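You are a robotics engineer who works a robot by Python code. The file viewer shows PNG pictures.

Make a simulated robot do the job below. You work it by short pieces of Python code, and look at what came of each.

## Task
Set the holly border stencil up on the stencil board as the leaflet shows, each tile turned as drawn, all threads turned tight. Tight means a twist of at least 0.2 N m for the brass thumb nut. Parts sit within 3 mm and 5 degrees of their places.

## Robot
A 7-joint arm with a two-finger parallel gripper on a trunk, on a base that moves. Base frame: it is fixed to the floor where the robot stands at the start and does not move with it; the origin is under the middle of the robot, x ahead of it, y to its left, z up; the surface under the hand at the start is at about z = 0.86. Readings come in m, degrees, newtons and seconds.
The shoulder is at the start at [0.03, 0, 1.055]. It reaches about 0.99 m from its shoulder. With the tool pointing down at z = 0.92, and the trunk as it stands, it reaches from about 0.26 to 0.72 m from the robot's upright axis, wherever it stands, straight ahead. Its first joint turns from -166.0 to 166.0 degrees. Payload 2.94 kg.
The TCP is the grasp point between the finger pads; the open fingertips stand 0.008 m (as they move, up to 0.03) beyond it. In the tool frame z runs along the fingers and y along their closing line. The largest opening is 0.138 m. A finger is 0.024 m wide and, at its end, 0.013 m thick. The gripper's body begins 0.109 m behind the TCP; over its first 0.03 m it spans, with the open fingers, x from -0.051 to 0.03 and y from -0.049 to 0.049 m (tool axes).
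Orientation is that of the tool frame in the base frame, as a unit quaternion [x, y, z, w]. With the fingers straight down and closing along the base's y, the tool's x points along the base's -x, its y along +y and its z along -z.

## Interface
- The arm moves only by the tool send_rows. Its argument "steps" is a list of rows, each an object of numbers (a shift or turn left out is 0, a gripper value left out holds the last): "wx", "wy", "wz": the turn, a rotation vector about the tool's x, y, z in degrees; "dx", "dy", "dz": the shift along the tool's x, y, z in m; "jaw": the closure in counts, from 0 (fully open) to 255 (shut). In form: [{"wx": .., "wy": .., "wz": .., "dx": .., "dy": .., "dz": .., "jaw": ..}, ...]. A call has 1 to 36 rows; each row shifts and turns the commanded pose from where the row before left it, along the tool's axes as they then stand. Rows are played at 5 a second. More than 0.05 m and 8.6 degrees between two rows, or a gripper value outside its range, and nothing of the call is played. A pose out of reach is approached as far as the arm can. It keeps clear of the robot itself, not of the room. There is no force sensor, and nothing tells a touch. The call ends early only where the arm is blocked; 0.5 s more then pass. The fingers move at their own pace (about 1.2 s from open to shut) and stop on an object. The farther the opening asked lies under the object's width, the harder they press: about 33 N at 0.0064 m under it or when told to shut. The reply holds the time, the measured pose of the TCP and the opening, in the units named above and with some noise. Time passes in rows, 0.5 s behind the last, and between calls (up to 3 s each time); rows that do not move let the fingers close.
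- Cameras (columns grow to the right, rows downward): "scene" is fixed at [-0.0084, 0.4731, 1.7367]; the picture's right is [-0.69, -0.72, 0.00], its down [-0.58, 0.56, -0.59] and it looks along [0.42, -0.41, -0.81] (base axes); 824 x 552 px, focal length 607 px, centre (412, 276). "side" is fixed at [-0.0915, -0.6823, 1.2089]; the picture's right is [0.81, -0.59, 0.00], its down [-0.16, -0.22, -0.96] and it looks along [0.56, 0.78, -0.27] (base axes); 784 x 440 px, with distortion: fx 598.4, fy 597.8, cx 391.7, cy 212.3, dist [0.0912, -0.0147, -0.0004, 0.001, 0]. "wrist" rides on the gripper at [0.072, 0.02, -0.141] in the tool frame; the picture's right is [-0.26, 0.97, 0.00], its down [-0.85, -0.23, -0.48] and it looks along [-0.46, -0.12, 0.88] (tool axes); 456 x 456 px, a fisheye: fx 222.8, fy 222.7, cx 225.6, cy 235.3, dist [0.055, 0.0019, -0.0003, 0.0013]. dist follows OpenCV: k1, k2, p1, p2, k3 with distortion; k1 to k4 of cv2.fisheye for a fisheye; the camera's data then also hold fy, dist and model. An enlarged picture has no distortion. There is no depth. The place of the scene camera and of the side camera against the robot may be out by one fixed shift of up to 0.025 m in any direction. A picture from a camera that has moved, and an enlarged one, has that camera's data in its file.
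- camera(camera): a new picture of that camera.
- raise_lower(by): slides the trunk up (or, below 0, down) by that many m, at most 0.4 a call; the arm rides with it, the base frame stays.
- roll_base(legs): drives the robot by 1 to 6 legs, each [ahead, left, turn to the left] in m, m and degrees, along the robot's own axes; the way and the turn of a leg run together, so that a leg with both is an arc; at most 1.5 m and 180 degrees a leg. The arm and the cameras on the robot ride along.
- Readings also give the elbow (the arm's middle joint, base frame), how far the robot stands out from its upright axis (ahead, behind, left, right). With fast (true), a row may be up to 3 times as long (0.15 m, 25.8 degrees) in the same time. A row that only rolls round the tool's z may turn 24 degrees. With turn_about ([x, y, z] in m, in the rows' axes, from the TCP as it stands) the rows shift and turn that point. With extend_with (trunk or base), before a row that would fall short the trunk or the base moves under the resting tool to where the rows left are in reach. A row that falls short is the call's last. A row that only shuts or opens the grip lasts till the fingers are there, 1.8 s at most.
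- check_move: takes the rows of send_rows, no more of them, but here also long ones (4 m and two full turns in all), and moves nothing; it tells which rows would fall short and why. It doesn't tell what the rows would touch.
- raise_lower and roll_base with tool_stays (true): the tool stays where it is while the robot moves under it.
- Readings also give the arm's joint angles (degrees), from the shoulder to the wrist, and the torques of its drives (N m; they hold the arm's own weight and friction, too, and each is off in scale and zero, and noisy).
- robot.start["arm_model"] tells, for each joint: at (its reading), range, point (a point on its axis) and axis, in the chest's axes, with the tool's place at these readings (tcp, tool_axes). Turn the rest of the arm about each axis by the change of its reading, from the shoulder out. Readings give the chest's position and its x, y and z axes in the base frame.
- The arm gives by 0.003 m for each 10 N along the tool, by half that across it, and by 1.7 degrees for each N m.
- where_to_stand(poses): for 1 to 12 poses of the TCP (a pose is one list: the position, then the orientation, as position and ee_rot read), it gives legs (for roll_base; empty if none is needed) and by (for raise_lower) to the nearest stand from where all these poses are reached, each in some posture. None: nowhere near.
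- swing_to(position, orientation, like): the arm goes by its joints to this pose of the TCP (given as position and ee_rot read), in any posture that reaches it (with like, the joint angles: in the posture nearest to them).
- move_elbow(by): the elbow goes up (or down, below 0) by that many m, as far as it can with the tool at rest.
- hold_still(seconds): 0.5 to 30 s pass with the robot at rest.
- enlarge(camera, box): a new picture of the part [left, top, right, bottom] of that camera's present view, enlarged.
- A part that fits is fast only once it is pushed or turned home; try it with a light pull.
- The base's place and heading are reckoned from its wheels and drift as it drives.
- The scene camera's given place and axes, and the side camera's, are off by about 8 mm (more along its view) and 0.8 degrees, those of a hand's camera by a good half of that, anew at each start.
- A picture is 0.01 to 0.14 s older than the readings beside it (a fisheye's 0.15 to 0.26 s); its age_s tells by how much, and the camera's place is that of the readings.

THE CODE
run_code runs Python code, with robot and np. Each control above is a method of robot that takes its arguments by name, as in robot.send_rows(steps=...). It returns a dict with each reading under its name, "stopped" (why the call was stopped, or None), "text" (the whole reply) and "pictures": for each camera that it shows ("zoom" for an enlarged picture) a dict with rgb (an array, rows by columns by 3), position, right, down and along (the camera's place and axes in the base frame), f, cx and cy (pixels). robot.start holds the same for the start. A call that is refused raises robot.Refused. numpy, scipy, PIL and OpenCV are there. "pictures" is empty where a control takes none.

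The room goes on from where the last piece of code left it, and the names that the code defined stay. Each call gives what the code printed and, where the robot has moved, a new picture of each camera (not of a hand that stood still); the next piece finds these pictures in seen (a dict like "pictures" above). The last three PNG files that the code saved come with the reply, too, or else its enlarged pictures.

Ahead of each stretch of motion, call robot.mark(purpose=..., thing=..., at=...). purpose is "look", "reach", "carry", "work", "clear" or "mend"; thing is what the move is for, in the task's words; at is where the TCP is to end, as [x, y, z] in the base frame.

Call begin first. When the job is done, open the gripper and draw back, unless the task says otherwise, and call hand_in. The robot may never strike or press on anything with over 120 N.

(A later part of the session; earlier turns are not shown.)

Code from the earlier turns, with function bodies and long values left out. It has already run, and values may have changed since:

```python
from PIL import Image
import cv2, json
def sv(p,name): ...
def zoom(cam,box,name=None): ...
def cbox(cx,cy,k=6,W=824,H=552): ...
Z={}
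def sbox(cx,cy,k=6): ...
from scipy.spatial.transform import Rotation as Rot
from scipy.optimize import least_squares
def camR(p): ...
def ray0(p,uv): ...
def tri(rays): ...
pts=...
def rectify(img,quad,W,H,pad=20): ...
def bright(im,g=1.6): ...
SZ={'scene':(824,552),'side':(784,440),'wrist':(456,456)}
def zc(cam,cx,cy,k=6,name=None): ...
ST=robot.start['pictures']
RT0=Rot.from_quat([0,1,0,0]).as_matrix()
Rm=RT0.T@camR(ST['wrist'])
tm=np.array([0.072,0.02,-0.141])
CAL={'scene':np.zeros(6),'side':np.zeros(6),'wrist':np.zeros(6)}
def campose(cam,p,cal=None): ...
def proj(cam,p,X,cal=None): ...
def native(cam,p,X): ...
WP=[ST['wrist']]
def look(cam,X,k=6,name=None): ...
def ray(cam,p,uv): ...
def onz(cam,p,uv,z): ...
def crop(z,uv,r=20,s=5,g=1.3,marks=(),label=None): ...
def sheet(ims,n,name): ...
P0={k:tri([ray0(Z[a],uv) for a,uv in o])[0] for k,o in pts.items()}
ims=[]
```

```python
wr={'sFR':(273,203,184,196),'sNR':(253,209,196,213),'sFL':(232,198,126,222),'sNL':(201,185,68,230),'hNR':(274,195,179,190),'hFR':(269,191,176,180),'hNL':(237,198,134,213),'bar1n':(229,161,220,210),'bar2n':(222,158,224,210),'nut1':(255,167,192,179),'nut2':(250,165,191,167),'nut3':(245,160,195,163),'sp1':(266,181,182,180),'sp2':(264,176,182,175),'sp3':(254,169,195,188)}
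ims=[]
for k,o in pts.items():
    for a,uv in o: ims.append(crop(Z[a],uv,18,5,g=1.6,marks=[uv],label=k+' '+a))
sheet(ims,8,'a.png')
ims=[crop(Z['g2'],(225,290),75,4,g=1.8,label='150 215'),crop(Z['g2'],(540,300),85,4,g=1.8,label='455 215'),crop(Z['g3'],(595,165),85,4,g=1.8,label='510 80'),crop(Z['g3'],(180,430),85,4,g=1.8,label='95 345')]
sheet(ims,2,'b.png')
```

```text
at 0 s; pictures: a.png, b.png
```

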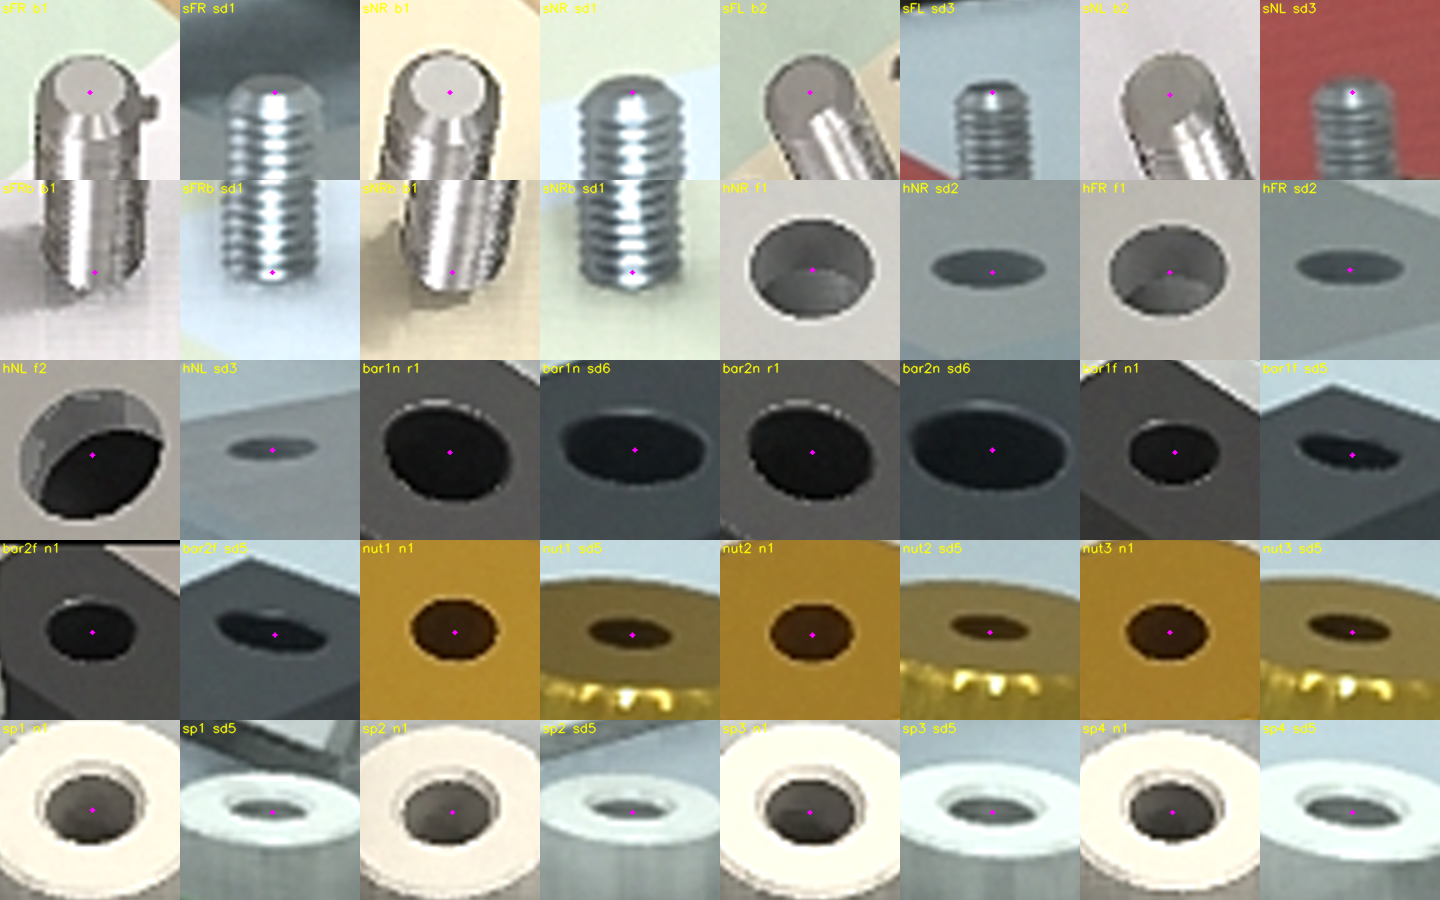

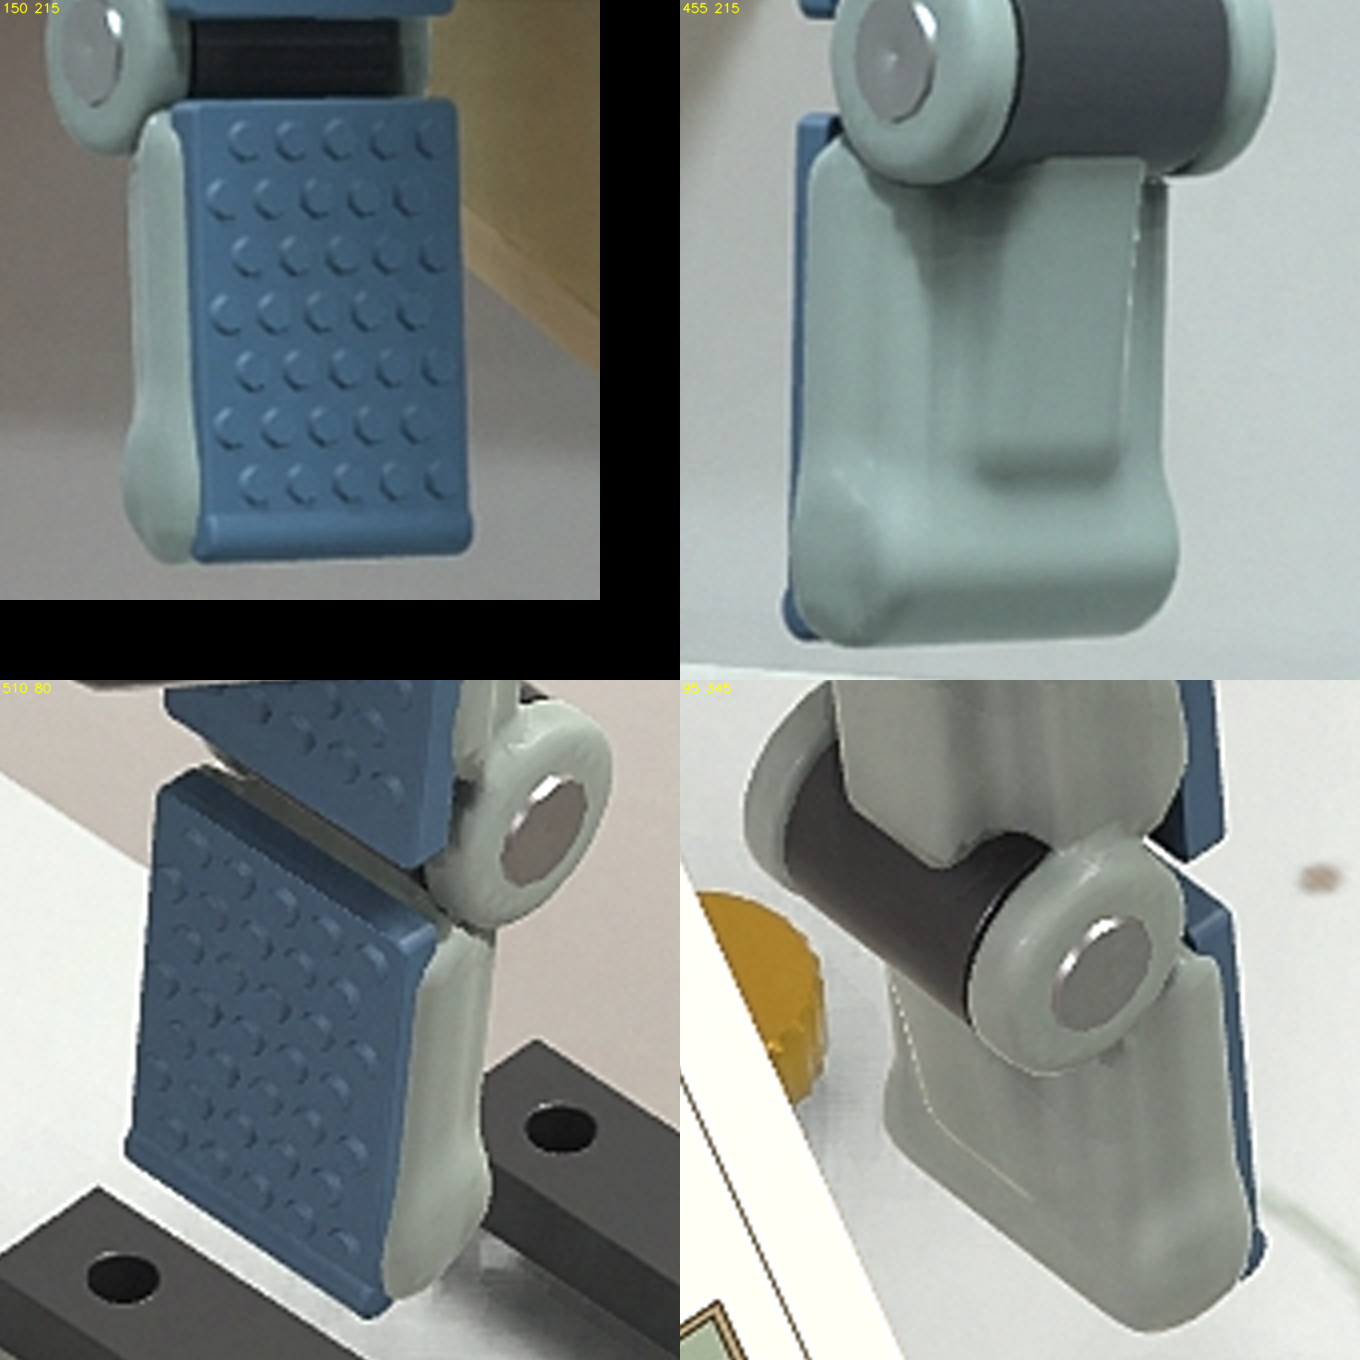

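```python
OBS=[]  # (name, zoomdict, uv, sigma)
fix={('sFR','b1'):(283.1,133.8),('sFR','sd1'):(550.3,110),('sNR','b1'):(581.1,377.8),('sNR','sd1'):(219,184),('sFL','b2'):(295.7,89.4),('sFL','sd3'):(486.8,89.8),('sNL','b2'):(513.1,336.1),('sNL','sd3'):(206,133.8)}
for k,o in pts.items():
    for a,uv in o:
        uv=np.array(fix.get((k,a),uv),float)
        if k.startswith('sp'): uv=uv+((-0.3,-1) if a=='n1' else (-0.5,-1.2))
        elif not k.startswith('s'): uv=uv+(-0.3,-0.4)
        OBS.append((k,Z[a],uv,2.0 if k.endswith('b') else 0.7))
for k,(a,b,u0,v0) in wr.items(): OBS.append((k,Z['w_'+k],np.array([u0+(a-1)/3,v0+(b-1)/3]),0.8))
def toolpose(wp):
    R=camR(wp)@Rm.T; return R,np.array(wp['position'],float)-R@tm
T0=toolpose(ST['wrist']); print(T0)
c4=lambda a,b,u,v:np.array([u+(a-1.5)/4,v+(b-1.5)/4])
# tool-fixed observations: (kind, sx, sy, zoom, uv, toolpose)
TOBS=[('pin',1,1,Z['g2'],c4(98,60,150,215),T0),('pin',1,-1,Z['g2'],c4(215,60,455,215),T0),
      ('pin',1,-1,Z['g3'],c4(545,149,510,80),T0),('pin',1,1,Z['g3'],c4(422,294,95,345),T0),
      ('top',1,1,Z['g2'],c4(195,105,150,215),T0),('top',-1,1,Z['g2'],c4(456,100,150,215),T0),
      ('bot',1,1,Z['g2'],c4(207,560,150,215),T0),('bot',-1,1,Z['g2'],c4(470,552,150,215),T0),
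      ('top',-1,-1,Z['g3'],c4(160,115,510,80),T0),('top',1,-1,Z['g3'],c4(412,275,510,80),T0),
      ('bot',-1,-1,Z['g3'],c4(126,478,510,80),T0),('bot',1,-1,Z['g3'],c4(370,638,510,80),T0)]
PT=dict(P0)
LEVEL=[['sFR','sNR','sFL','sNL'],['hNR','hFR','hNL'],['bar1n','bar2n','bar1f','bar2f'],['nut1','nut2','nut3'],['sp1','sp2','sp3','sp4']]
def bundle(verbose=True):
    global CAL,PT,TP
    names=sorted({o[0] for o in OBS}); idx={n:i for i,n in enumerate(names)}
    x0=np.concatenate([CAL['scene'],CAL['side'],CAL['wrist'],[0.016,0.08,-0.03,-0.028,0.008,0.069,0.0115]]+[PT[n] for n in names])
    def res(x):
        cal={'scene':x[:6],'side':x[6:12],'wrist':x[12:18]}; tp=x[18:25]; P=x[25:].reshape(-1,3); r=[]
        for n,z,uv,s in OBS: r.append((proj(z['cam'],z,P[idx[n]],cal)-uv)/s)
        for kind,sx,sy,z,uv,(R,t) in TOBS:
            q={'pin':(sx*tp[0],sy*tp[1],tp[2]),'top':(sx*tp[6],sy*tp[5],tp[3]),'bot':(sx*tp[6],sy*(tp[5]-0.0005),tp[4])}[kind]
            r.append((proj(z['cam'],z,R@np.array(q)+t,cal)-uv)/(1 if kind=='pin' else 1.5))
        for g in LEVEL:
            zz=np.array([P[idx[n]][2] for n in g]); r.append((zz-zz.mean())/0.0002)
        for c in('scene','side'): r.append(cal[c][:3]/np.radians(0.6)); r.append(cal[c][3:]/0.015)
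        r.append(cal['wrist'][:3]/np.radians(0.35)); r.append(cal['wrist'][3:]/0.003)
        r.append([(tp[4]-0.008)/0.001,(tp[5]-0.069)/0.001])
        return np.concatenate(r)
    s=least_squares(res,x0,x_scale=0.001); x=s.x
    CAL={'scene':x[:6],'side':x[6:12],'wrist':x[12:18]}; TP=x[18:25]
    for n in names: PT[n]=x[25:].reshape(-1,3)[idx[n]]
    cov=np.linalg.inv(s.jac.T@s.jac); sd=np.sqrt(np.diag(cov))
    if verbose:
        print('cost',2*s.cost,len(s.fun)-len(x))
        for c in CAL: print(c,np.degrees(CAL[c][:3]),CAL[c][3:]*1000)
        print('tp',TP)
        for n in names: print(n,PT[n],sd[25:].reshape(-1,3)[idx[n]]*1000)
        print(np.round(s.fun[2*len(OBS):2*len(OBS)+2*len(TOBS)],1))
    return s
s=bundle()
for a,b in[('sFR','sFL'),('sNR','sNL'),('sFR','sNR'),('sFL','sNL'),('hNR','hNL'),('hNR','hFR'),('bar1n','bar1f'),('bar2n','bar2f')]: print(a,b,np.linalg.norm(PT[a]-PT[b]))
```

```text
(array([[-1.,  0.,  0.],
       [-0.,  1.,  0.],
       [ 0., -0., -1.]]), array([0.4298, 0.0557, 1.1641]))
cost 35.57533550120308 87
scene [0.1561 0.0142 0.3335] [ -9.8474   3.0246 -12.7184]
side [-0.152  -0.2599  0.1565] [ 0.6758  4.8417 19.2065]
wrist [ 0.0442 -0.7208 -0.4785] [ 0.2066 -3.8087  2.4848]
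tp [ 0.0125  0.0828 -0.0291 -0.0255  0.0075  0.0699  0.0119]
bar1f [ 0.6432 -0.2371  0.878 ] [2.175  2.6079 2.8553]
bar1n [ 0.3024 -0.2432  0.878 ] [1.24   2.6352 2.8519]
bar2f [ 0.6269 -0.2871  0.8779] [2.0661 3.0321 2.8577]
bar2n [ 0.2863 -0.2864  0.8779] [1.3857 3.0086 2.8571]
hFR [0.5622 0.0495 0.8772] [1.3915 0.5333 2.8288]
hNL [0.4496 0.3897 0.8772] [0.7834 3.0055 2.8242]
hNR [0.4501 0.0494 0.8771] [0.5901 0.4814 2.8269]
nut1 [ 0.5359 -0.13    0.8761] [1.2292 1.6752 2.8583]
nut2 [ 0.6419 -0.1201  0.876 ] [2.1016 1.6207 2.8607]
nut3 [ 0.6494 -0.172   0.8761] [2.1795 2.0531 2.8622]
sFL [0.3954 0.3892 0.915 ] [0.7302 2.9897 2.5135]
sFR [0.3959 0.0495 0.9149] [0.5152 0.4474 2.5148]
sFRb [0.3956 0.0498 0.8786] [0.7282 0.698  2.8713]
sNL [0.2836 0.3891 0.9151] [1.3676 2.9892 2.5138]
sNR [0.2838 0.0493 0.915 ] [1.2695 0.4888 2.5153]
sNRb [0.2835 0.05   0.8787] [1.3457 0.7189 2.8622]
sp1 [ 0.5542 -0.0102  0.8713] [1.345  0.7613 2.891 ]
sp2 [ 0.6059 -0.0266  0.8713] [1.7801 0.8929 2.8922]
sp3 [ 0.4809 -0.1183  0.8713] [0.8383 1.5728 2.8919]
sp4 [ 0.548  -0.201   0.8713] [1.377  2.2839 2.8965]
[-0.6 -1.1  0.5  0.9 -0.1  0.5  0.1 -0.4 -0.1  0.1  0.5  0.4  0.  -0.3 -0.1 -0.5 -0.4 -0.6 -1.  -0.1  1.1  0.5  0.5  0.9]
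sFR sFL 0.33977590033182364
sNR sNL 0.3398693991326559
sFR sNR 0.11206846934044723
sFL sNL 0.11186312733950143
hNR hNL 0.34034954408947515
hNR hFR 0.11208620524018616
bar1n bar1f 0.34076342829267503
bar2n bar2f 0.34068541658714063
at 0 s; pictures: none, as the robot has not moved
```

```python
from scipy.ndimage import map_coordinates, gaussian_filter
from scipy.optimize import minimize
tc={'G1':[(121,129),(199,176),(138,234),(62,186)],'R2':[(391,50),(466,96),(408,150),(331,103)],'S1':[(341,154),(408,212),(332,261),(267,202)],'B1':[(222,215),(293,271),(222,327),(151,269)],'G2':[(438,238),(519,289),(457,352),(375,300)],'G3':[(521,150),(611,186),(571,255),(479,218)],'G4':[(686,232),(746,301),(661,341),(600,270)],'R1':[(307,317),(379,380),(303,436),(231,371)],'B2':[(589,338),(663,402),(588,459),(513,393)],'S2':[(465,409),(541,477),(465,536),(388,465)]}
# heights from two views
for nm,a,b in [('R1 top',('b1',(520,209)),('sd1',(507,316))),('R1 top2',('b1',(633,131)),('sd1',(589,367))),('R1 bot',('b1',(516,243)),('sd1',(507,368))),('R1 top3',('b1',(525,38)),('sd1',(730,335))),('board top NR',('b1',(725,457)),('sd1',(175,364))),('board bot',('b1',(718,487)),('sd1',(176,417))),('frame top',('f1',(687,314)),('sd2',(191,321))),('frame bot',('f1',(686,327)),('sd2',(191,339))),('bar top',('r1',(481,363)),('sd6',(70,216))),('bar bot',('r1',(476,381)),('sd6',(70,249))),('bar top2',('r1',(515,331)),('sd6',(115,242)))]:
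    X,e=tri([ray(Z[q]['cam'],Z[q],uv) for q,uv in(a,b)]); print(nm,X,np.round(e,4))
TILE={}
for k,c in tc.items():
    Q=np.array([onz('scene',Z['t1'],uv,0.8765) for uv in c]); ce=Q.mean(0)
    e=np.roll(Q,-1,0)-Q; L=np.linalg.norm(e,axis=1); an=np.angle(np.mean(np.exp(4j*np.arctan2(e[:,1],e[:,0]))))/4
    TILE[k]=[ce[0],ce[1],np.degrees(an)]; print(k,ce,L*1000,np.degrees(an))
def ortho(z,c,zp,half=0.035,n=280,ang=0,g=1.5):
    # top view: up = +x, left = +y, turned by ang
    t=np.linspace(half,-half,n); A,B=np.meshgrid(t,t,indexing='ij'); a=np.radians(ang)
    X=np.stack([c[0]+A*np.cos(a)-B*np.sin(a),c[1]+A*np.sin(a)+B*np.cos(a),np.full_like(A,zp)],-1)
    uv=proj(z['cam'],z,X).astype(np.float32)
    return bright(cv2.remap(np.asarray(z['rgb']).astype(np.uint8),uv[...,0],uv[...,1],cv2.INTER_CUBIC),g)
ims=[];ims2=[]
for k,t in TILE.items():
    z=look('wrist',[t[0],t[1],0.87]); Z['w_'+k]=z
    Z['c_'+k]=look('scene',[t[0],t[1],0.87]); Z['s_'+k]=look('side',[t[0],t[1],0.87])
    im=ortho(z,t,0.862,ang=t[2]); cv2.putText(im,k,(3,16),0,0.6,(255,255,0),2); ims.append(im)
sheet(ims,5,'a.png')
```

```text
R1 top [ 0.3475 -0.0006  0.8766] [0.0004 0.0004]
R1 top2 [ 0.344  -0.0453  0.8767] [0.0005 0.0005]
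R1 bot [ 0.3471 -0.0002  0.8604] [0.0001 0.0001]
R1 top3 [ 0.3897 -0.0484  0.8759] [0.0004 0.0004]
board top NR [0.2527 0.0201 0.878 ] [0.0007 0.0007]
board bot [0.2524 0.0205 0.8624] [0.0007 0.0007]
frame top [0.4389 0.0365 0.8739] [0.0001 0.0001]
frame bot [0.439  0.0368 0.8678] [0. 0.]
bar top [ 0.2905 -0.2343  0.8775] [0.0001 0.0001]
bar bot [ 0.2903 -0.2349  0.8682] [0. 0.]
bar top2 [ 0.2908 -0.2519  0.878 ] [0.0001 0.0001]
G1 [ 0.5012 -0.0473  0.8765] [46.6292 45.5877 45.4457 45.2101] 6.680767177404305
R2 [ 0.4473 -0.1763  0.8765] [45.2922 46.0632 45.621  46.8941] 4.1512021870132685
S1 [ 0.423  -0.1051  0.8765] [45.6663 47.0588 44.8478 46.7939] -5.492926713355288
B1 [ 0.4343 -0.0398  0.8765] [45.3578 46.2469 45.4022 46.2411] -0.7313616179572523
G2 [ 0.3538 -0.1027  0.8765] [45.1207 47.2947 44.9465 47.8789] 4.747810856528532
G3 [ 0.3575 -0.1769  0.8765] [45.4168 47.5475 45.4909 47.9951] 16.354911512403994
G4 [ 0.2858 -0.1799  0.8765] [45.2425 47.1874 45.8508 47.926 ] -16.047480544223124
R1 [ 0.3679 -0.0232  0.8765] [45.7499 46.1214 45.7912 46.2579] -3.713952250692124
B2 [ 0.2735 -0.1034  0.8765] [44.694  47.2682 44.9739 47.7513] -5.055236450461482
S2 [ 0.286  -0.035   0.8765] [45.8967 46.1692 46.4939 46.3457] -4.59572755973254
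at 0 s; pictures: a.png
```

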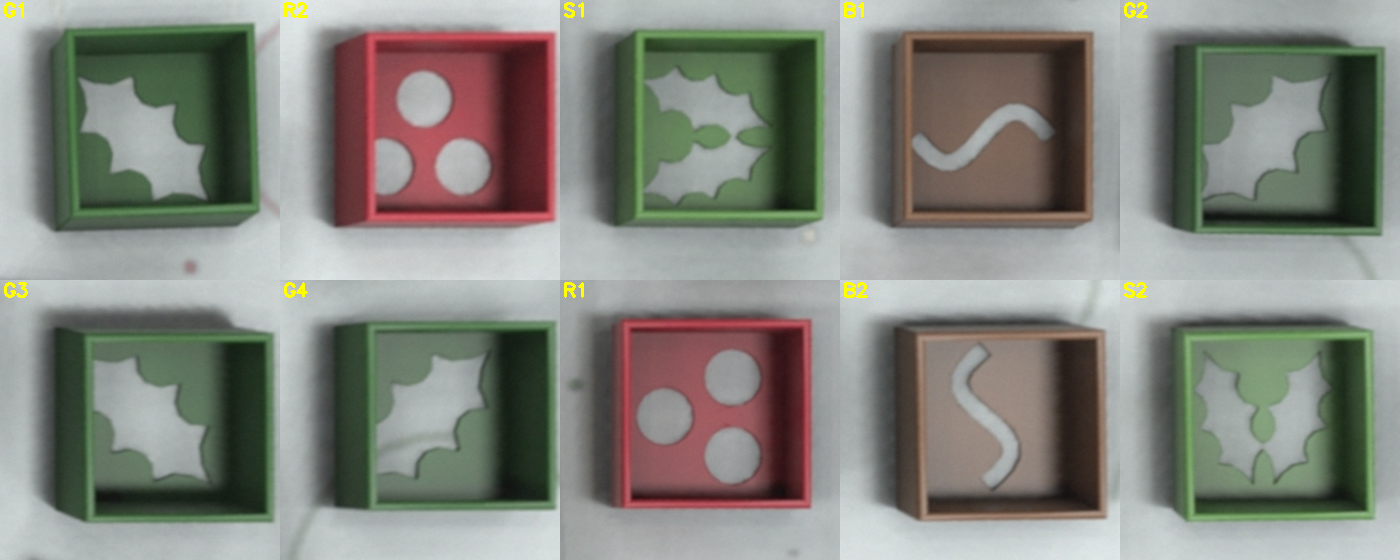

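```python
def prep(z,sg=0.8):
    key='_g%.1f'%sg
    if key not in z:
        im=np.asarray(z['rgb']).astype(np.float32)
        z[key]=np.stack([gaussian_filter(im[...,c],sg) for c in range(3)],-1)
    return z[key]
def samp(im,uv):
    return np.stack([map_coordinates(im[...,c],[uv[...,1],uv[...,0]],order=1,mode='nearest') for c in range(3)],-1)
def edge_score(z,segs,n=24,trim=0.12,sg=0.8,power=0.7):
    # segs: (m,2,3) world segments; colour step across each, averaged along it
    im=prep(z,sg); t=np.linspace(trim,1-trim,n)[None,:,None]
    X=segs[:,:1]*(1-t)+segs[:,1:]*t; uv=proj(z['cam'],z,X)
    d=uv[:,-1]-uv[:,0]; d/=np.linalg.norm(d,axis=1,keepdims=True)+1e-9; nn=np.stack([-d[:,1],d[:,0]],-1)[:,None]
    H,W=im.shape[:2]; ok=(uv[...,0]>2)&(uv[...,0]<W-3)&(uv[...,1]>2)&(uv[...,1]<H-3)
    g=(samp(im,uv+0.7*nn)-samp(im,uv-0.7*nn))*ok[...,None]
    return np.sum(np.linalg.norm(g.mean(1),axis=-1)**power)
def sq(c,ang,hx,hy,z):
    a=np.radians(ang); R=np.array([[np.cos(a),-np.sin(a)],[np.sin(a),np.cos(a)]])
    P=np.array([[hx,hy],[-hx,hy],[-hx,-hy],[hx,-hy]])@R.T+np.array(c[:2]); P=np.c_[P,np.full(4,z)]
    return np.stack([P,np.roll(P,-1,0)],1)
def drawsegs(z,segs,r=None,s=2,g=1.5,label=None):
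    uv=proj(z['cam'],z,segs); c=(uv.reshape(-1,2).max(0)+uv.reshape(-1,2).min(0))/2
    if r is None: r=int(np.ptp(uv.reshape(-1,2),axis=0).max()/2+12)
    im=crop(z,c,r,s,g,label=label); o=np.round(c).astype(int)-r
    for a,b in uv:
        pa=((a-o)*s+(s-1)/2)*16; pb=((b-o)*s+(s-1)/2)*16
        cv2.line(im,tuple(int(v) for v in pa),tuple(int(v) for v in pb),(255,0,255),1,cv2.LINE_AA,4)
    return im
def nm(f,x0,step,**kw):
    x0=np.array(x0,float); step=np.array(step,float)
    s=minimize(lambda u:-f(x0+u*step),np.zeros(len(x0)),method='Nelder-Mead',options=dict(initial_simplex=np.vstack([np.zeros(len(x0)),np.eye(len(x0))]),xatol=0.01,fatol=1e-3,maxfev=kw.get('maxfev',600)))
    return x0+s.x*step,-s.fun
def tilesegs(p,ho=0.023,hi=0.021): return np.concatenate([sq(p,p[3],ho,ho,p[2]),sq(p,p[3],hi,hi,p[2])])
def fit_tile(zs,p0,tries=5):
    best=None; rng=np.random.default_rng(0)
    for i in range(tries):
        p=np.array(p0,float)+(i>0)*rng.normal(size=4)*[0.0007,0.0007,0.0003,1.2]
        for sg in(2.0,0.8):
            p,sc=nm(lambda q:sum(edge_score(z,tilesegs(q),sg=sg) for z in zs),p,[0.0005,0.0005,0.0004,1],maxfev=200)
        if best is None or sc>best[1]: best=(p,sc)
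    return best
TF={};ims=[]
for k,t in TILE.items():
    zs=[Z[a+k] for a in('c_','s_','w_')]
    p,sc=fit_tile(zs,[t[0],t[1],0.8762,t[2]],3); TF[k]=p; print(k,p,sc)
for k in ['G1','G3','B2']:
    for a in('c_','s_','w_'): ims.append(drawsegs(Z[a+k],tilesegs(TF[k]),r=125,s=2))
sheet(ims,3,'a.png')
```

```text
G1 [ 0.5019 -0.0482  0.876   8.4488] 216.40628051757812
R2 [ 0.4483 -0.178   0.8759  4.315 ] 244.4820098876953
S1 [ 0.4238 -0.1067  0.876  -5.5524] 238.2548828125
B1 [ 0.435  -0.0407  0.876  -0.6882] 223.8304443359375
G2 [ 0.3542 -0.1041  0.876   4.278 ] 211.670654296875
G3 [ 0.358  -0.1787  0.8758 16.7147] 218.66510009765625
G4 [  0.2861  -0.182    0.8757 -15.7823] 227.6278076171875
R1 [ 0.3686 -0.0242  0.876  -3.5874] 226.74935913085938
B2 [ 0.2738 -0.1053  0.8759 -4.1629] 228.053466796875
S2 [ 0.286  -0.0361  0.8761 -3.7099] 216.55503845214844
at 0 s; pictures: a.png
```

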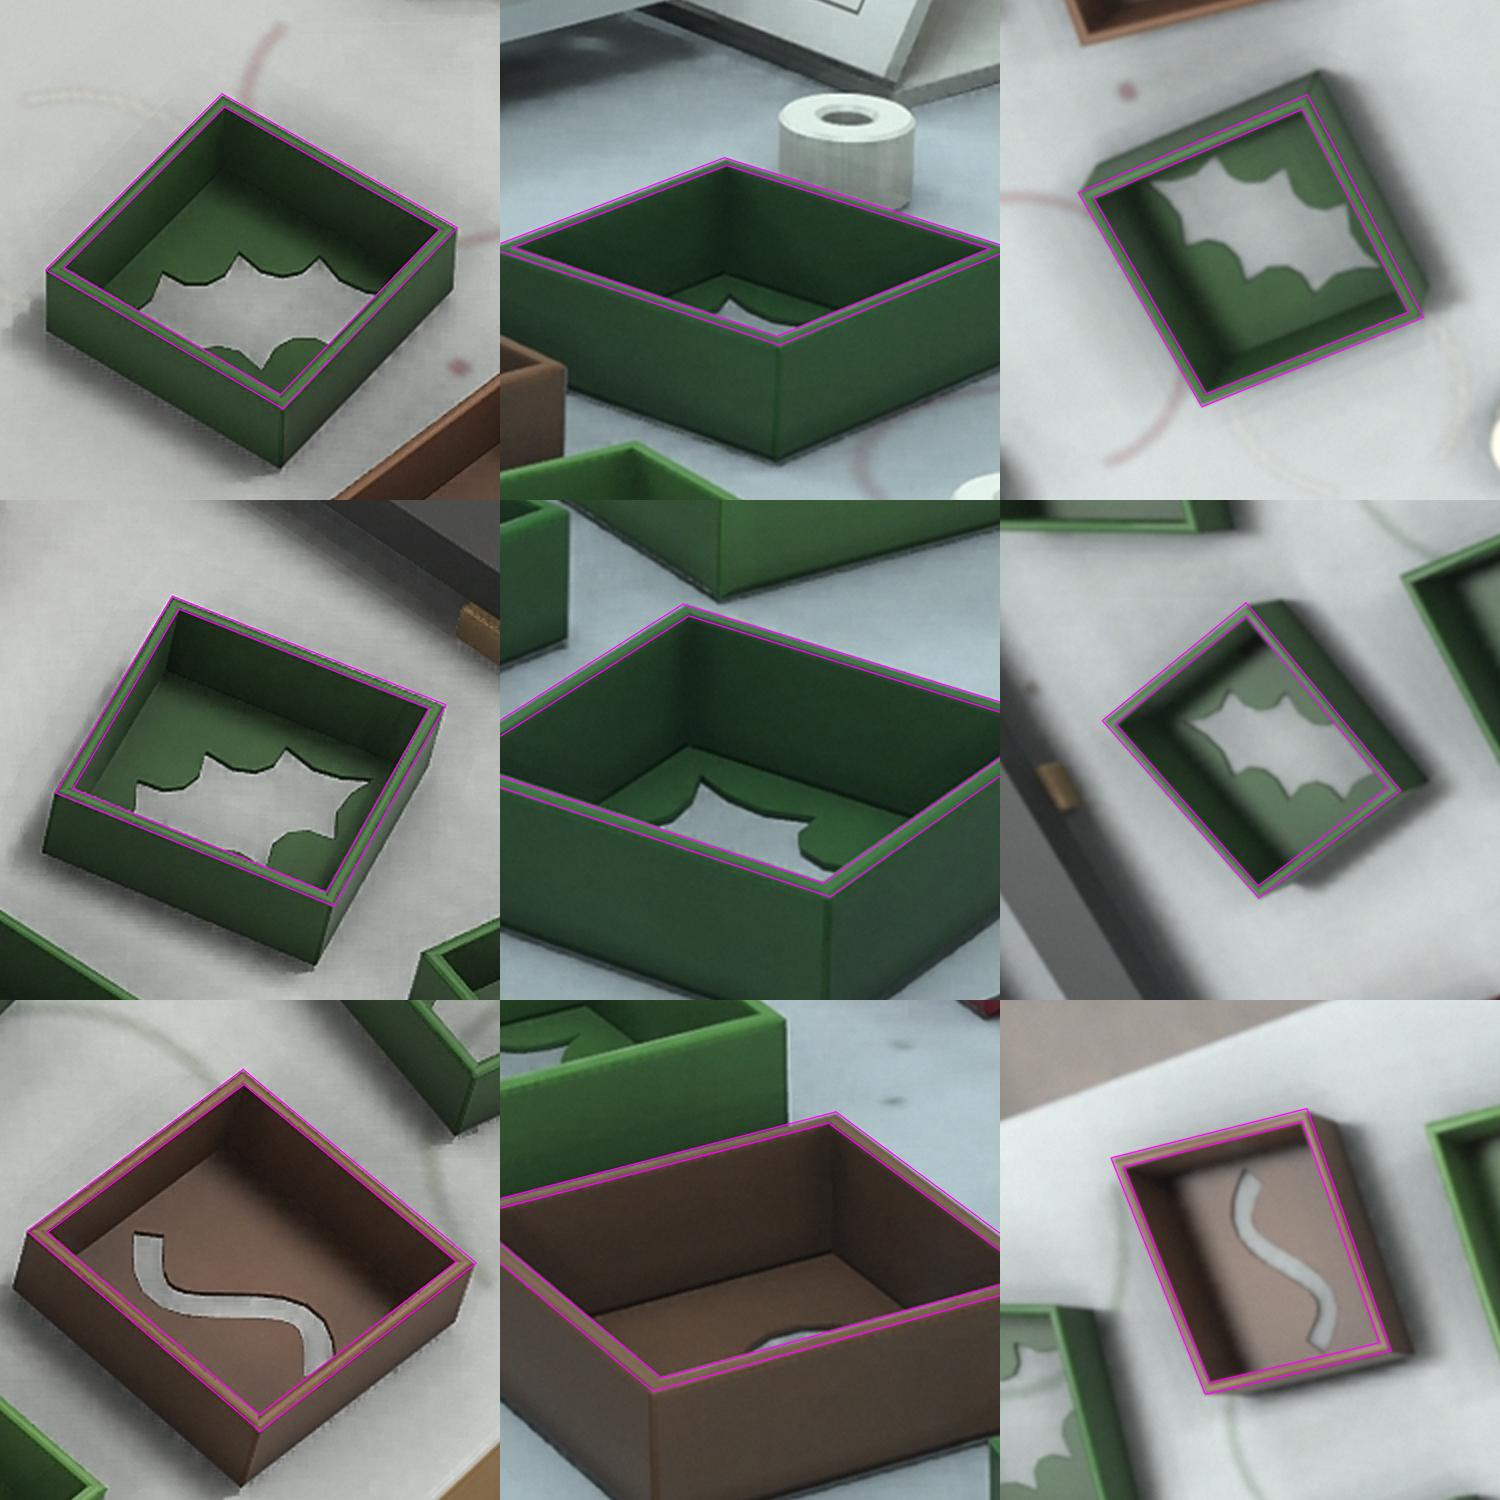

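```python
fc=(PT['hFR']+PT['hNL'])/2; print('frame centre',fc)
FZ=[look('scene',fc+[0,dy,0],6) for dy in(-0.12,-0.04,0.04,0.12)]+[look('wrist',fc+[-0.02,dy,0],6) for dy in(-0.12,0)]+[look('side',fc+[0,dy,0],6) for dy in(-0.1,0.1)]
def rot2(a):
    a=np.radians(a); return np.array([[np.cos(a),-np.sin(a)],[np.sin(a),np.cos(a)]])
def framesegs(p,w=0.047,px=0.062,py=0.062,hx=None,hy=None):
    S=[]
    for i in(-0.5,0.5):
        for j in range(-2,3):
            S.append(sq(np.array(p[:2])+rot2(p[3])@[i*px,j*py],p[3],w/2,w/2,p[2]))
    if hx: S.append(sq(p,p[3],hx,hy,p[2]))
    return np.concatenate(S)
for q in[(326,144),(428,232),(311,319),(209,230),(464,261),(570,352),(453,443),(346,350),(170,257),(687,314),(386,63)]: print(onz('scene',Z['f1'],q,0.8771))
for q in[(422,487),(125,149)]: print(onz('scene',Z['f2'],q,0.8771))
p=[fc[0],fc[1],0.8771,0.08,0.048,0.062,0.062]
for sg in(3.0,1.5,0.8):
    p,sc=nm(lambda q:sum(edge_score(z,framesegs(q[:4],*q[4:]),sg=sg,n=12) for z in FZ),p,[0.0005,0.0005,0.0004,0.2,0.0005,0.0005,0.0003],maxfev=400); print(p,sc)
FP=p
sheet([drawsegs(FZ[0],framesegs(p[:4],*p[4:])[[0,1,2,3,20,21,22,23]],r=220,s=2),drawsegs(FZ[6],framesegs(p[:4],*p[4:])[[0,1,2,3,20,21,22,23]],r=220,s=2)],2,'a.png')
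ims=[]
for k in['G1','G2','G3','G4']:
    im=ortho(Z['w_'+k],TF[k],0.8606,half=0.024,n=360,ang=TF[k][3]); ims.append(im)
for k in['G1','G2','G3','G4']:
    im=ortho(Z['c_'+k],TF[k],0.8606,half=0.024,n=360,ang=TF[k][3]); ims.append(im)
ims+= [((i.astype(int)+i[::-1,::-1])//2).astype(np.uint8) for i in ims[:4]]
sheet(ims,4,'b.png')
```

```text
frame centre [0.5059 0.2196 0.8772]
[0.5603 0.0721 0.8771]
[0.5134 0.0725 0.8771]
[0.5135 0.1189 0.8771]
[0.5598 0.1192 0.8771]
[0.4978 0.0721 0.8771]
[0.4515 0.0723 0.8771]
[0.4516 0.1186 0.8771]
[0.4978 0.1189 0.8771]
[0.5602 0.1341 0.8771]
[0.4375 0.038  0.8771]
[0.5716 0.0375 0.8771]
[0.437  0.4007 0.8771]
[0.5736 0.4016 0.8771]
[0.5057 0.2198 0.8772 0.0494 0.0467 0.0621 0.0621] 931.1446533203125
[0.5058 0.2197 0.8772 0.0617 0.047  0.0621 0.0621] 1401.033203125
[0.5058 0.2197 0.8772 0.0657 0.047  0.0621 0.0621] 1922.5814208984375
at 0 s; pictures: a.png, b.png
```

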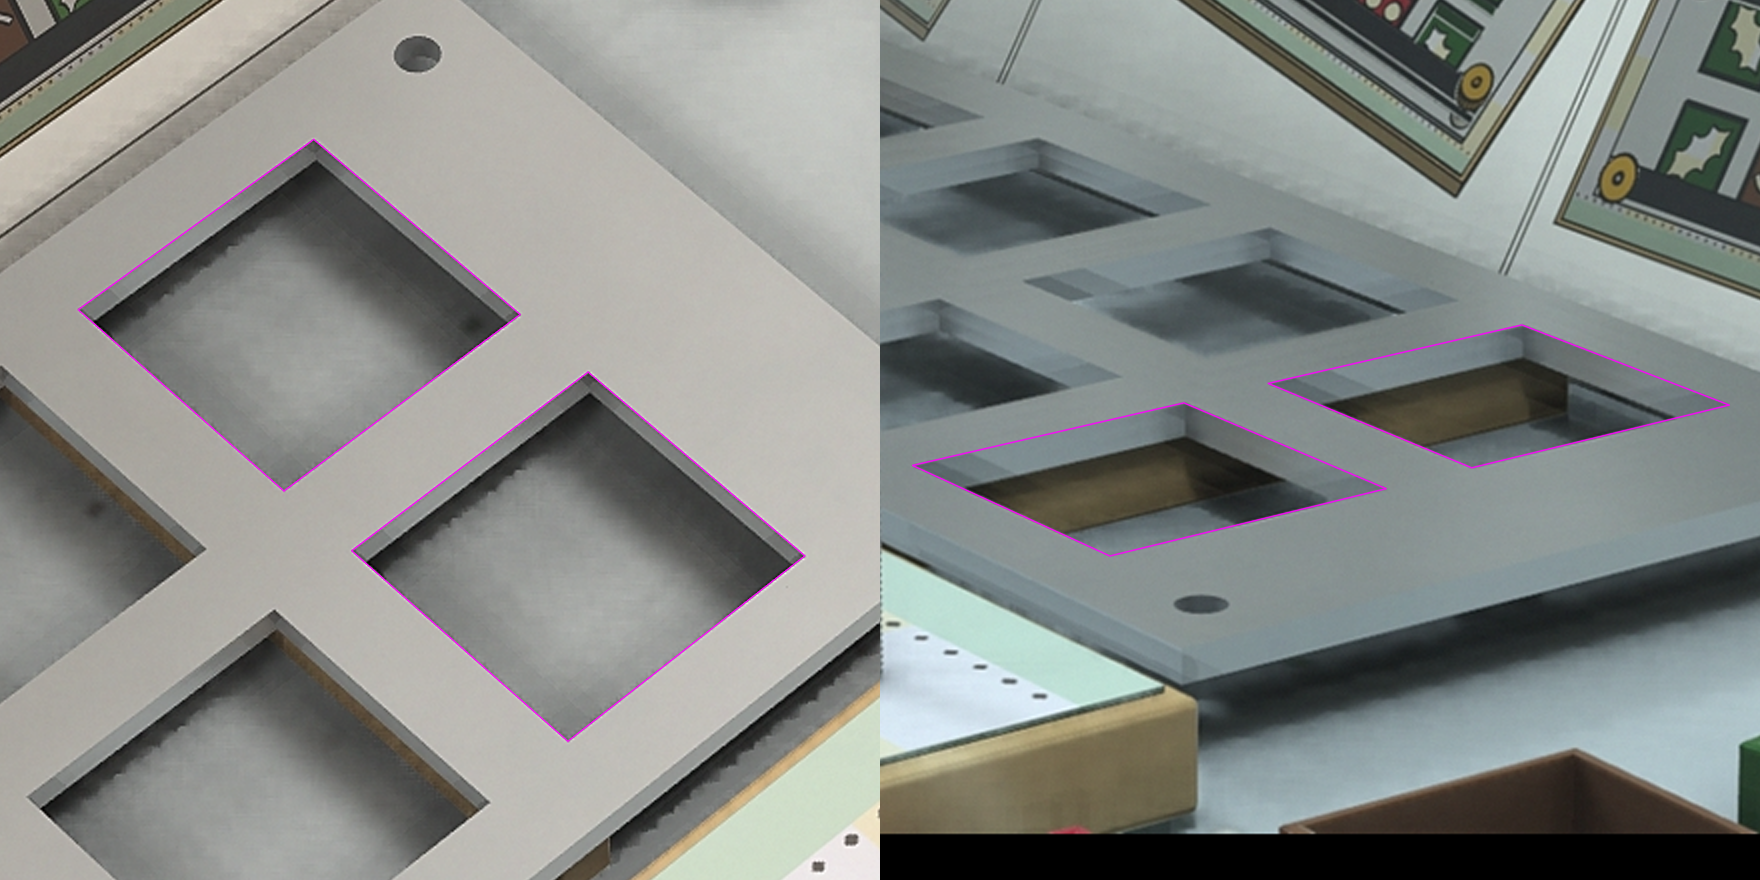

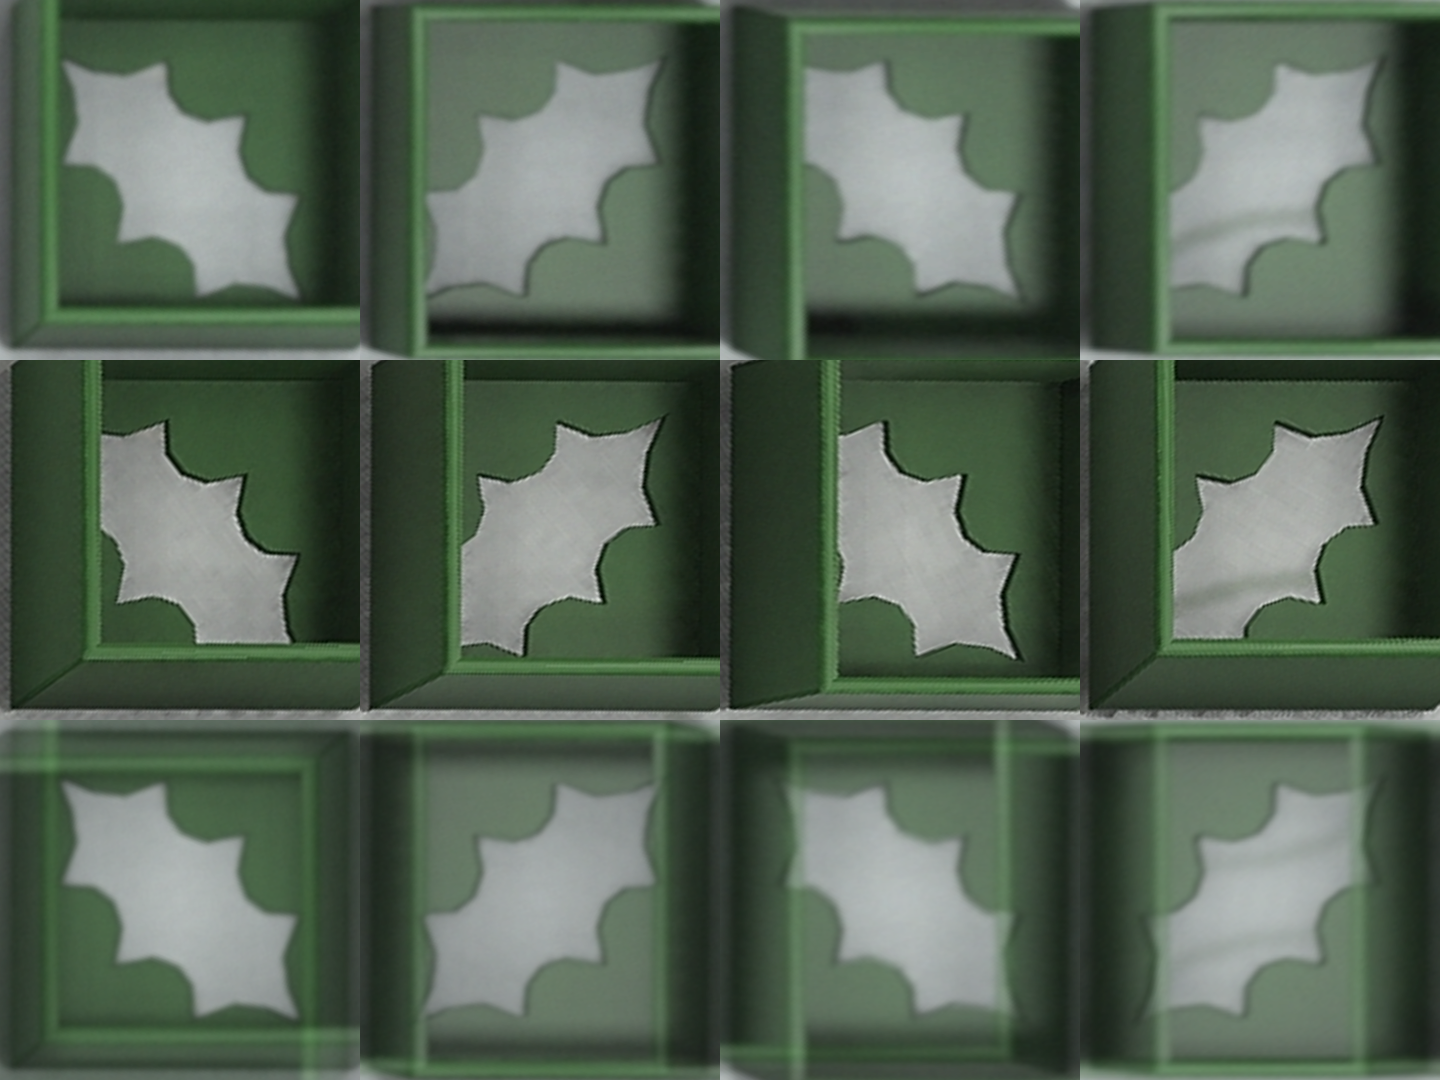

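```python
def Rz(a): return Rot.from_euler('z',a,degrees=True).as_matrix()
CMD={'p':T0[1].copy(),'yaw':0.0,'jaw':0,'tilt':np.zeros(3)}
def Rof(yaw,tilt): return Rot.from_rotvec(np.radians(tilt)).as_matrix()@Rz(yaw)@RT0
def prof(t,T,ramp):
    # smooth trapezoid from 0 to 1 in time T
    ramp=min(ramp,T/2); t=np.clip(t,0,T); v=1/(T-ramp)
    f=lambda u:v*(u/2-ramp/(2*np.pi)*np.sin(np.pi*u/ramp))
    return np.where(t<ramp,f(t),np.where(t>T-ramp,1-f(T-t),v*(t-ramp/2)))
def dur(d,v,ramp=0.4): 
    d=abs(d); return d/v+ramp if d/v>ramp else max(2*np.sqrt(d/v*ramp),1e-3)
def build(segs,jaws=()):
    # segs: (dp, dyaw, t0, T[, dtilt]); jaws: (time, value)
    Tend=max([s[2]+s[3] for s in segs]+[j[0]+0.2 for j in jaws]); n=max(1,int(np.ceil(Tend/0.2-1e-6))); ts=np.arange(1,n+1)*0.2
    P=np.tile(CMD['p'],(n,1)); Y=np.full(n,CMD['yaw']); TL=np.tile(CMD['tilt'],(n,1))
    for s in segs:
        w=prof(ts-s[2],s[3],0.4); P=P+w[:,None]*np.array(s[0],float); Y=Y+w*s[1]
        if len(s)>4: TL=TL+w[:,None]*np.array(s[4],float)
    J=[CMD['jaw']]*n
    for t,v in jaws:
        for i in range(n):
            if ts[i]>t+1e-6: J[i]=v
    return list(zip(P,Y,TL,J))
def torows(way):
    p,R=CMD['p'],Rof(CMD['yaw'],CMD['tilt']); rows=[]
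    for P,Y,TL,J in way:
        R2=Rof(Y,TL); d=R.T@(P-p); w=np.degrees(Rot.from_matrix(R.T@R2).as_rotvec())
        row=dict(dx=d[0],dy=d[1],dz=d[2],wx=w[0],wy=w[1],wz=w[2]); row={k:float(round(v,7)) for k,v in row.items() if abs(v)>1e-8}
        row['jaw']=J; rows.append(row); p,R=P,R2
    return rows
LOG=[]
def actual():
    wp=robot.camera(camera='wrist')['pictures']['wrist']; WP[0]=wp
    R,t=toolpose(wp); M=R@RT0.T; yaw=np.degrees(np.arctan2(M[1,0]-M[0,1],M[0,0]+M[1,1]))
    yaw+=360*round((CMD['yaw']-yaw)/360)
    tilt=np.degrees(Rot.from_matrix(R@(Rz(yaw)@RT0).T).as_rotvec())
    return t,yaw,tilt,R
def play(way,quiet=False,**kw):
    global LAST,ACT
    for i in range(0,len(way),36):
        w=way[i:i+36]; r=robot.send_rows(steps=torows(w),**kw); LAST=r; LOG.append({k:v for k,v in r.items() if k!='pictures'})
        CMD.update(p=w[-1][0].copy(),yaw=float(w[-1][1]),tilt=w[-1][2].copy(),jaw=w[-1][3])
        if r['stopped']: print('STOPPED',r['text']); raise RuntimeError('stopped')
    ACT=actual()
    if not quiet: print('t',r['time'],'cmd',CMD['p'],round(CMD['yaw'],2),'act-cmd mm',np.round((ACT[0]-CMD['p'])*1000,2),'dyaw',round(ACT[1]-CMD['yaw'],2),'tilt',np.round(ACT[2][:2],2),'gap',r['finger_gap'],'\n   q',r['joint angles'],'tq',r['joint torques'],'chest',r['chest position'][2])
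    return r
def tfrac(fr,T):
    t=np.linspace(0,T,200); return float(t[np.argmax(prof(t,T,0.4)>=min(fr,1)-1e-9)])
def transfer(p,yaw,zs=None,c1=0.02,c2=0.02,jaws=(),v=0.22,vup=0.15,vdn=0.12,w=40,t0=0.0,tilt=None):
    # rise to zs, cross, sink; crossing starts c1 above the start and ends c2 above the end
    p=np.array(p,float); a=CMD['p']; zs=max(a[2],p[2]) if zs is None else zs; segs=[]
    up=zs-a[2]; dn=zs-p[2]; t1=t0
    if up>1e-6:
        Tu=dur(up,vup); segs.append(([0,0,up],0,t0,Tu)); t1=t0+tfrac(c1/up,Tu)
    dxy=np.r_[p[:2]-a[:2],0]; dy=yaw-CMD['yaw']; Tl=max(dur(np.linalg.norm(dxy),v),dur(dy,w))
    segs.append((dxy,dy,t1,Tl,np.zeros(3) if tilt is None else np.array(tilt)-CMD['tilt']))
    if dn>1e-6:
        Td=dur(dn,vdn); td=t1+Tl-tfrac(max(dn-c2,0)/dn,Td)
        if up>1e-6: td=max(td,t0+Tu-0.2)
        segs.append(([0,0,-dn],0,max(td,t0),Td))
    way=build(segs,[(t if t>=0 else t1-t,j) for t,j in jaws])
    rows=torows(way)
    m=max(np.linalg.norm([r.get(k,0) for k in('dx','dy','dz')]) for r in rows)
    if m>0.0495: return transfer(p,yaw,zs,c1,c2,jaws,v*0.93,vup*0.97,vdn*0.97,w,t0,tilt)
    return way
# leaflet's right edge
Z['lf']=zc('side',505,165,2.3,'a.png'); Z['lf']['cam']='side'
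for nm_,a,b in [('leaflet low right',('f1',(436,30)),('sd2',(594,277)))]:
    print(nm_,tri([ray(Z[q]['cam'],Z[q],uv) for q,uv in(a,b)]))
def nray(cam,uv):
    s=ST[cam]; K=np.array([[s['f'],0,s['cx']],[0,s.get('fy',s['f']),s['cy']],[0,0,1]]); q=np.array([[uv]],float)
    if cam=='side': n=cv2.undistortPoints(q,K,s['dist'])[0,0]
    else: n=[(uv[0]-s['cx'])/s['f'],(uv[1]-s['cy'])/s['f']]
    R,o=campose(cam,s); d=R@np.array([n[0],n[1],1]); return o,d/np.linalg.norm(d)
print('leaflet top right',tri([nray('scene',(311,78)),nray('side',(550,87))]))
print('leaflet top left',tri([nray('scene',(73,207)),nray('side',(399,77))]))
print('nut4',onz('side',Z['sd5'],(306,78.5),0.8761))
way=transfer([0.5058,0.2197,0.935],90,c2=0.01,jaws=[(0.2,180)])
print(len(way)); print(robot.check_move(steps=torows(way))['text'])
```

```text
leaflet low right (array([0.5816, 0.0089, 0.8647]), [np.float64(0.0023137016171149967), np.float64(0.0023137016171148926)])
leaflet top right (array([0.7297, 0.0103, 1.1242]), [np.float64(0.00018375980970160318), np.float64(0.0001837598097013894)])
leaflet top left (array([0.7275, 0.4291, 1.1254]), [np.float64(0.001456292776724044), np.float64(0.0014562927767237312)])
nut4 [ 0.6905 -0.0317  0.8761]
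15
every row is in reach
at 0 s; pictures: scene, wrist, side, a.png
```

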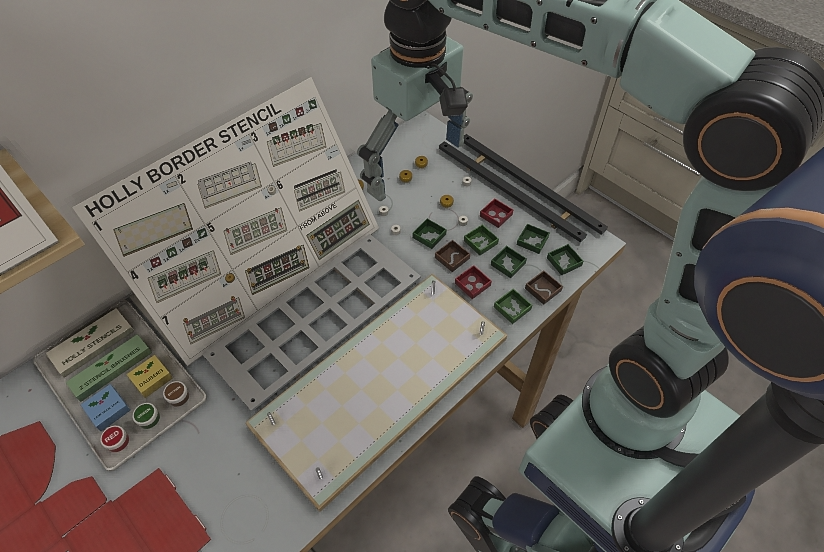

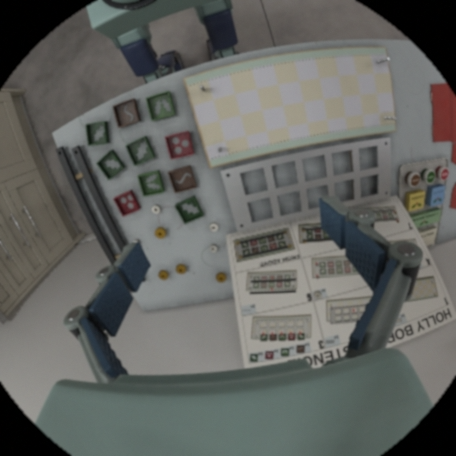

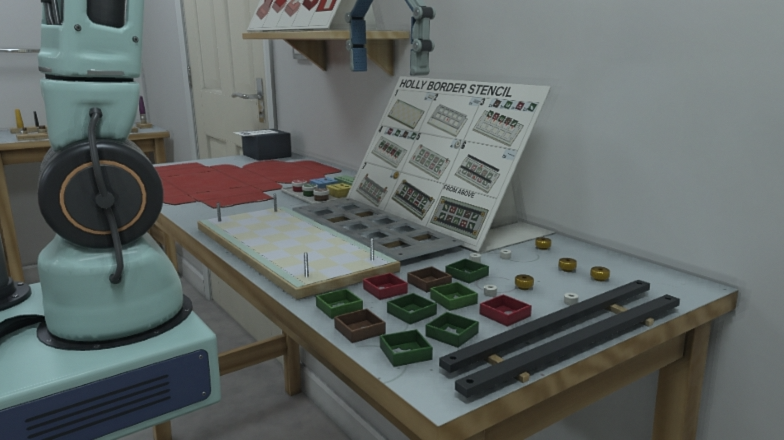

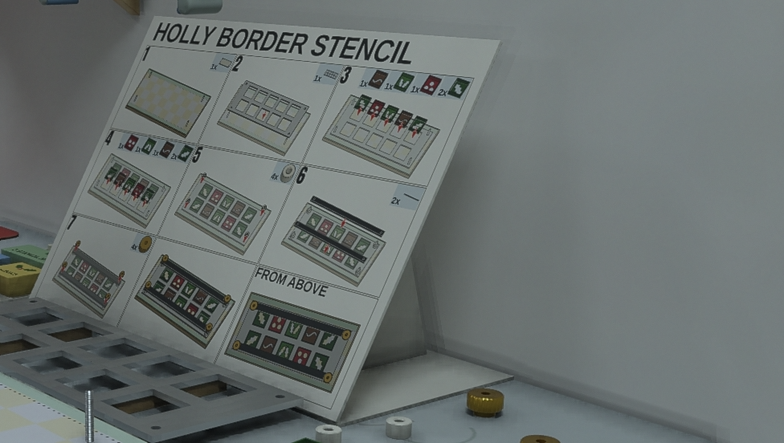

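```python
robot.mark(purpose='reach',thing='stencil frame',at=[0.5058,0.2197,0.902])
r=play(way)
print(r['text'])
zs=[look('scene',CMD['p']+[0,0,-0.01],6,'a.png'),look('side',CMD['p']+[0,0,-0.01],6,'b.png')]
```

```text
t 3.4 cmd [0.5058 0.2197 0.935 ] 90.0 act-cmd mm [ 0.41 -0.01  0.1 ] dyaw -0.3 tilt [-0.16  0.27] gap 0.0407 
   q [-3.8, 31.9, 29.3, 91.1, -17.1, 61.8, -52.2] tq [0.86, -16.32, 2.87, -7.07, 0.11, -0.09, -0.05] chest 1.0542
time: 3.4
position: [0.5048, 0.2202, 0.9348]
ee_rot: [-0.706, 0.708, 0.0, -0.002]
finger_gap: 0.0407
joint angles: [-3.8, 31.9, 29.3, 91.1, -17.1, 61.8, -52.2]
joint torques: [0.86, -16.32, 2.87, -7.07, 0.11, -0.09, -0.05]
elbow: [0.2439, 0.0321, 1.3449]
joints allow a turn about the tool's z of: [280.0, -150.0]
trunk travel left (down, up): [-0.275, 0.179]
robot x, y, heading: [-0.001, -0.0012, -0.2]
stands out: [0.557, 0.283, 0.283, 0.283]
chest position: [-0.0007, 0.0006, 1.0542]
chest axes: [[1.0, 0.0, 0.0], [0.0, 1.0, 0.0], [0.0, 0.0, 1.0]]
at 3 s; pictures: scene, wrist, side, a.png, b.png
```

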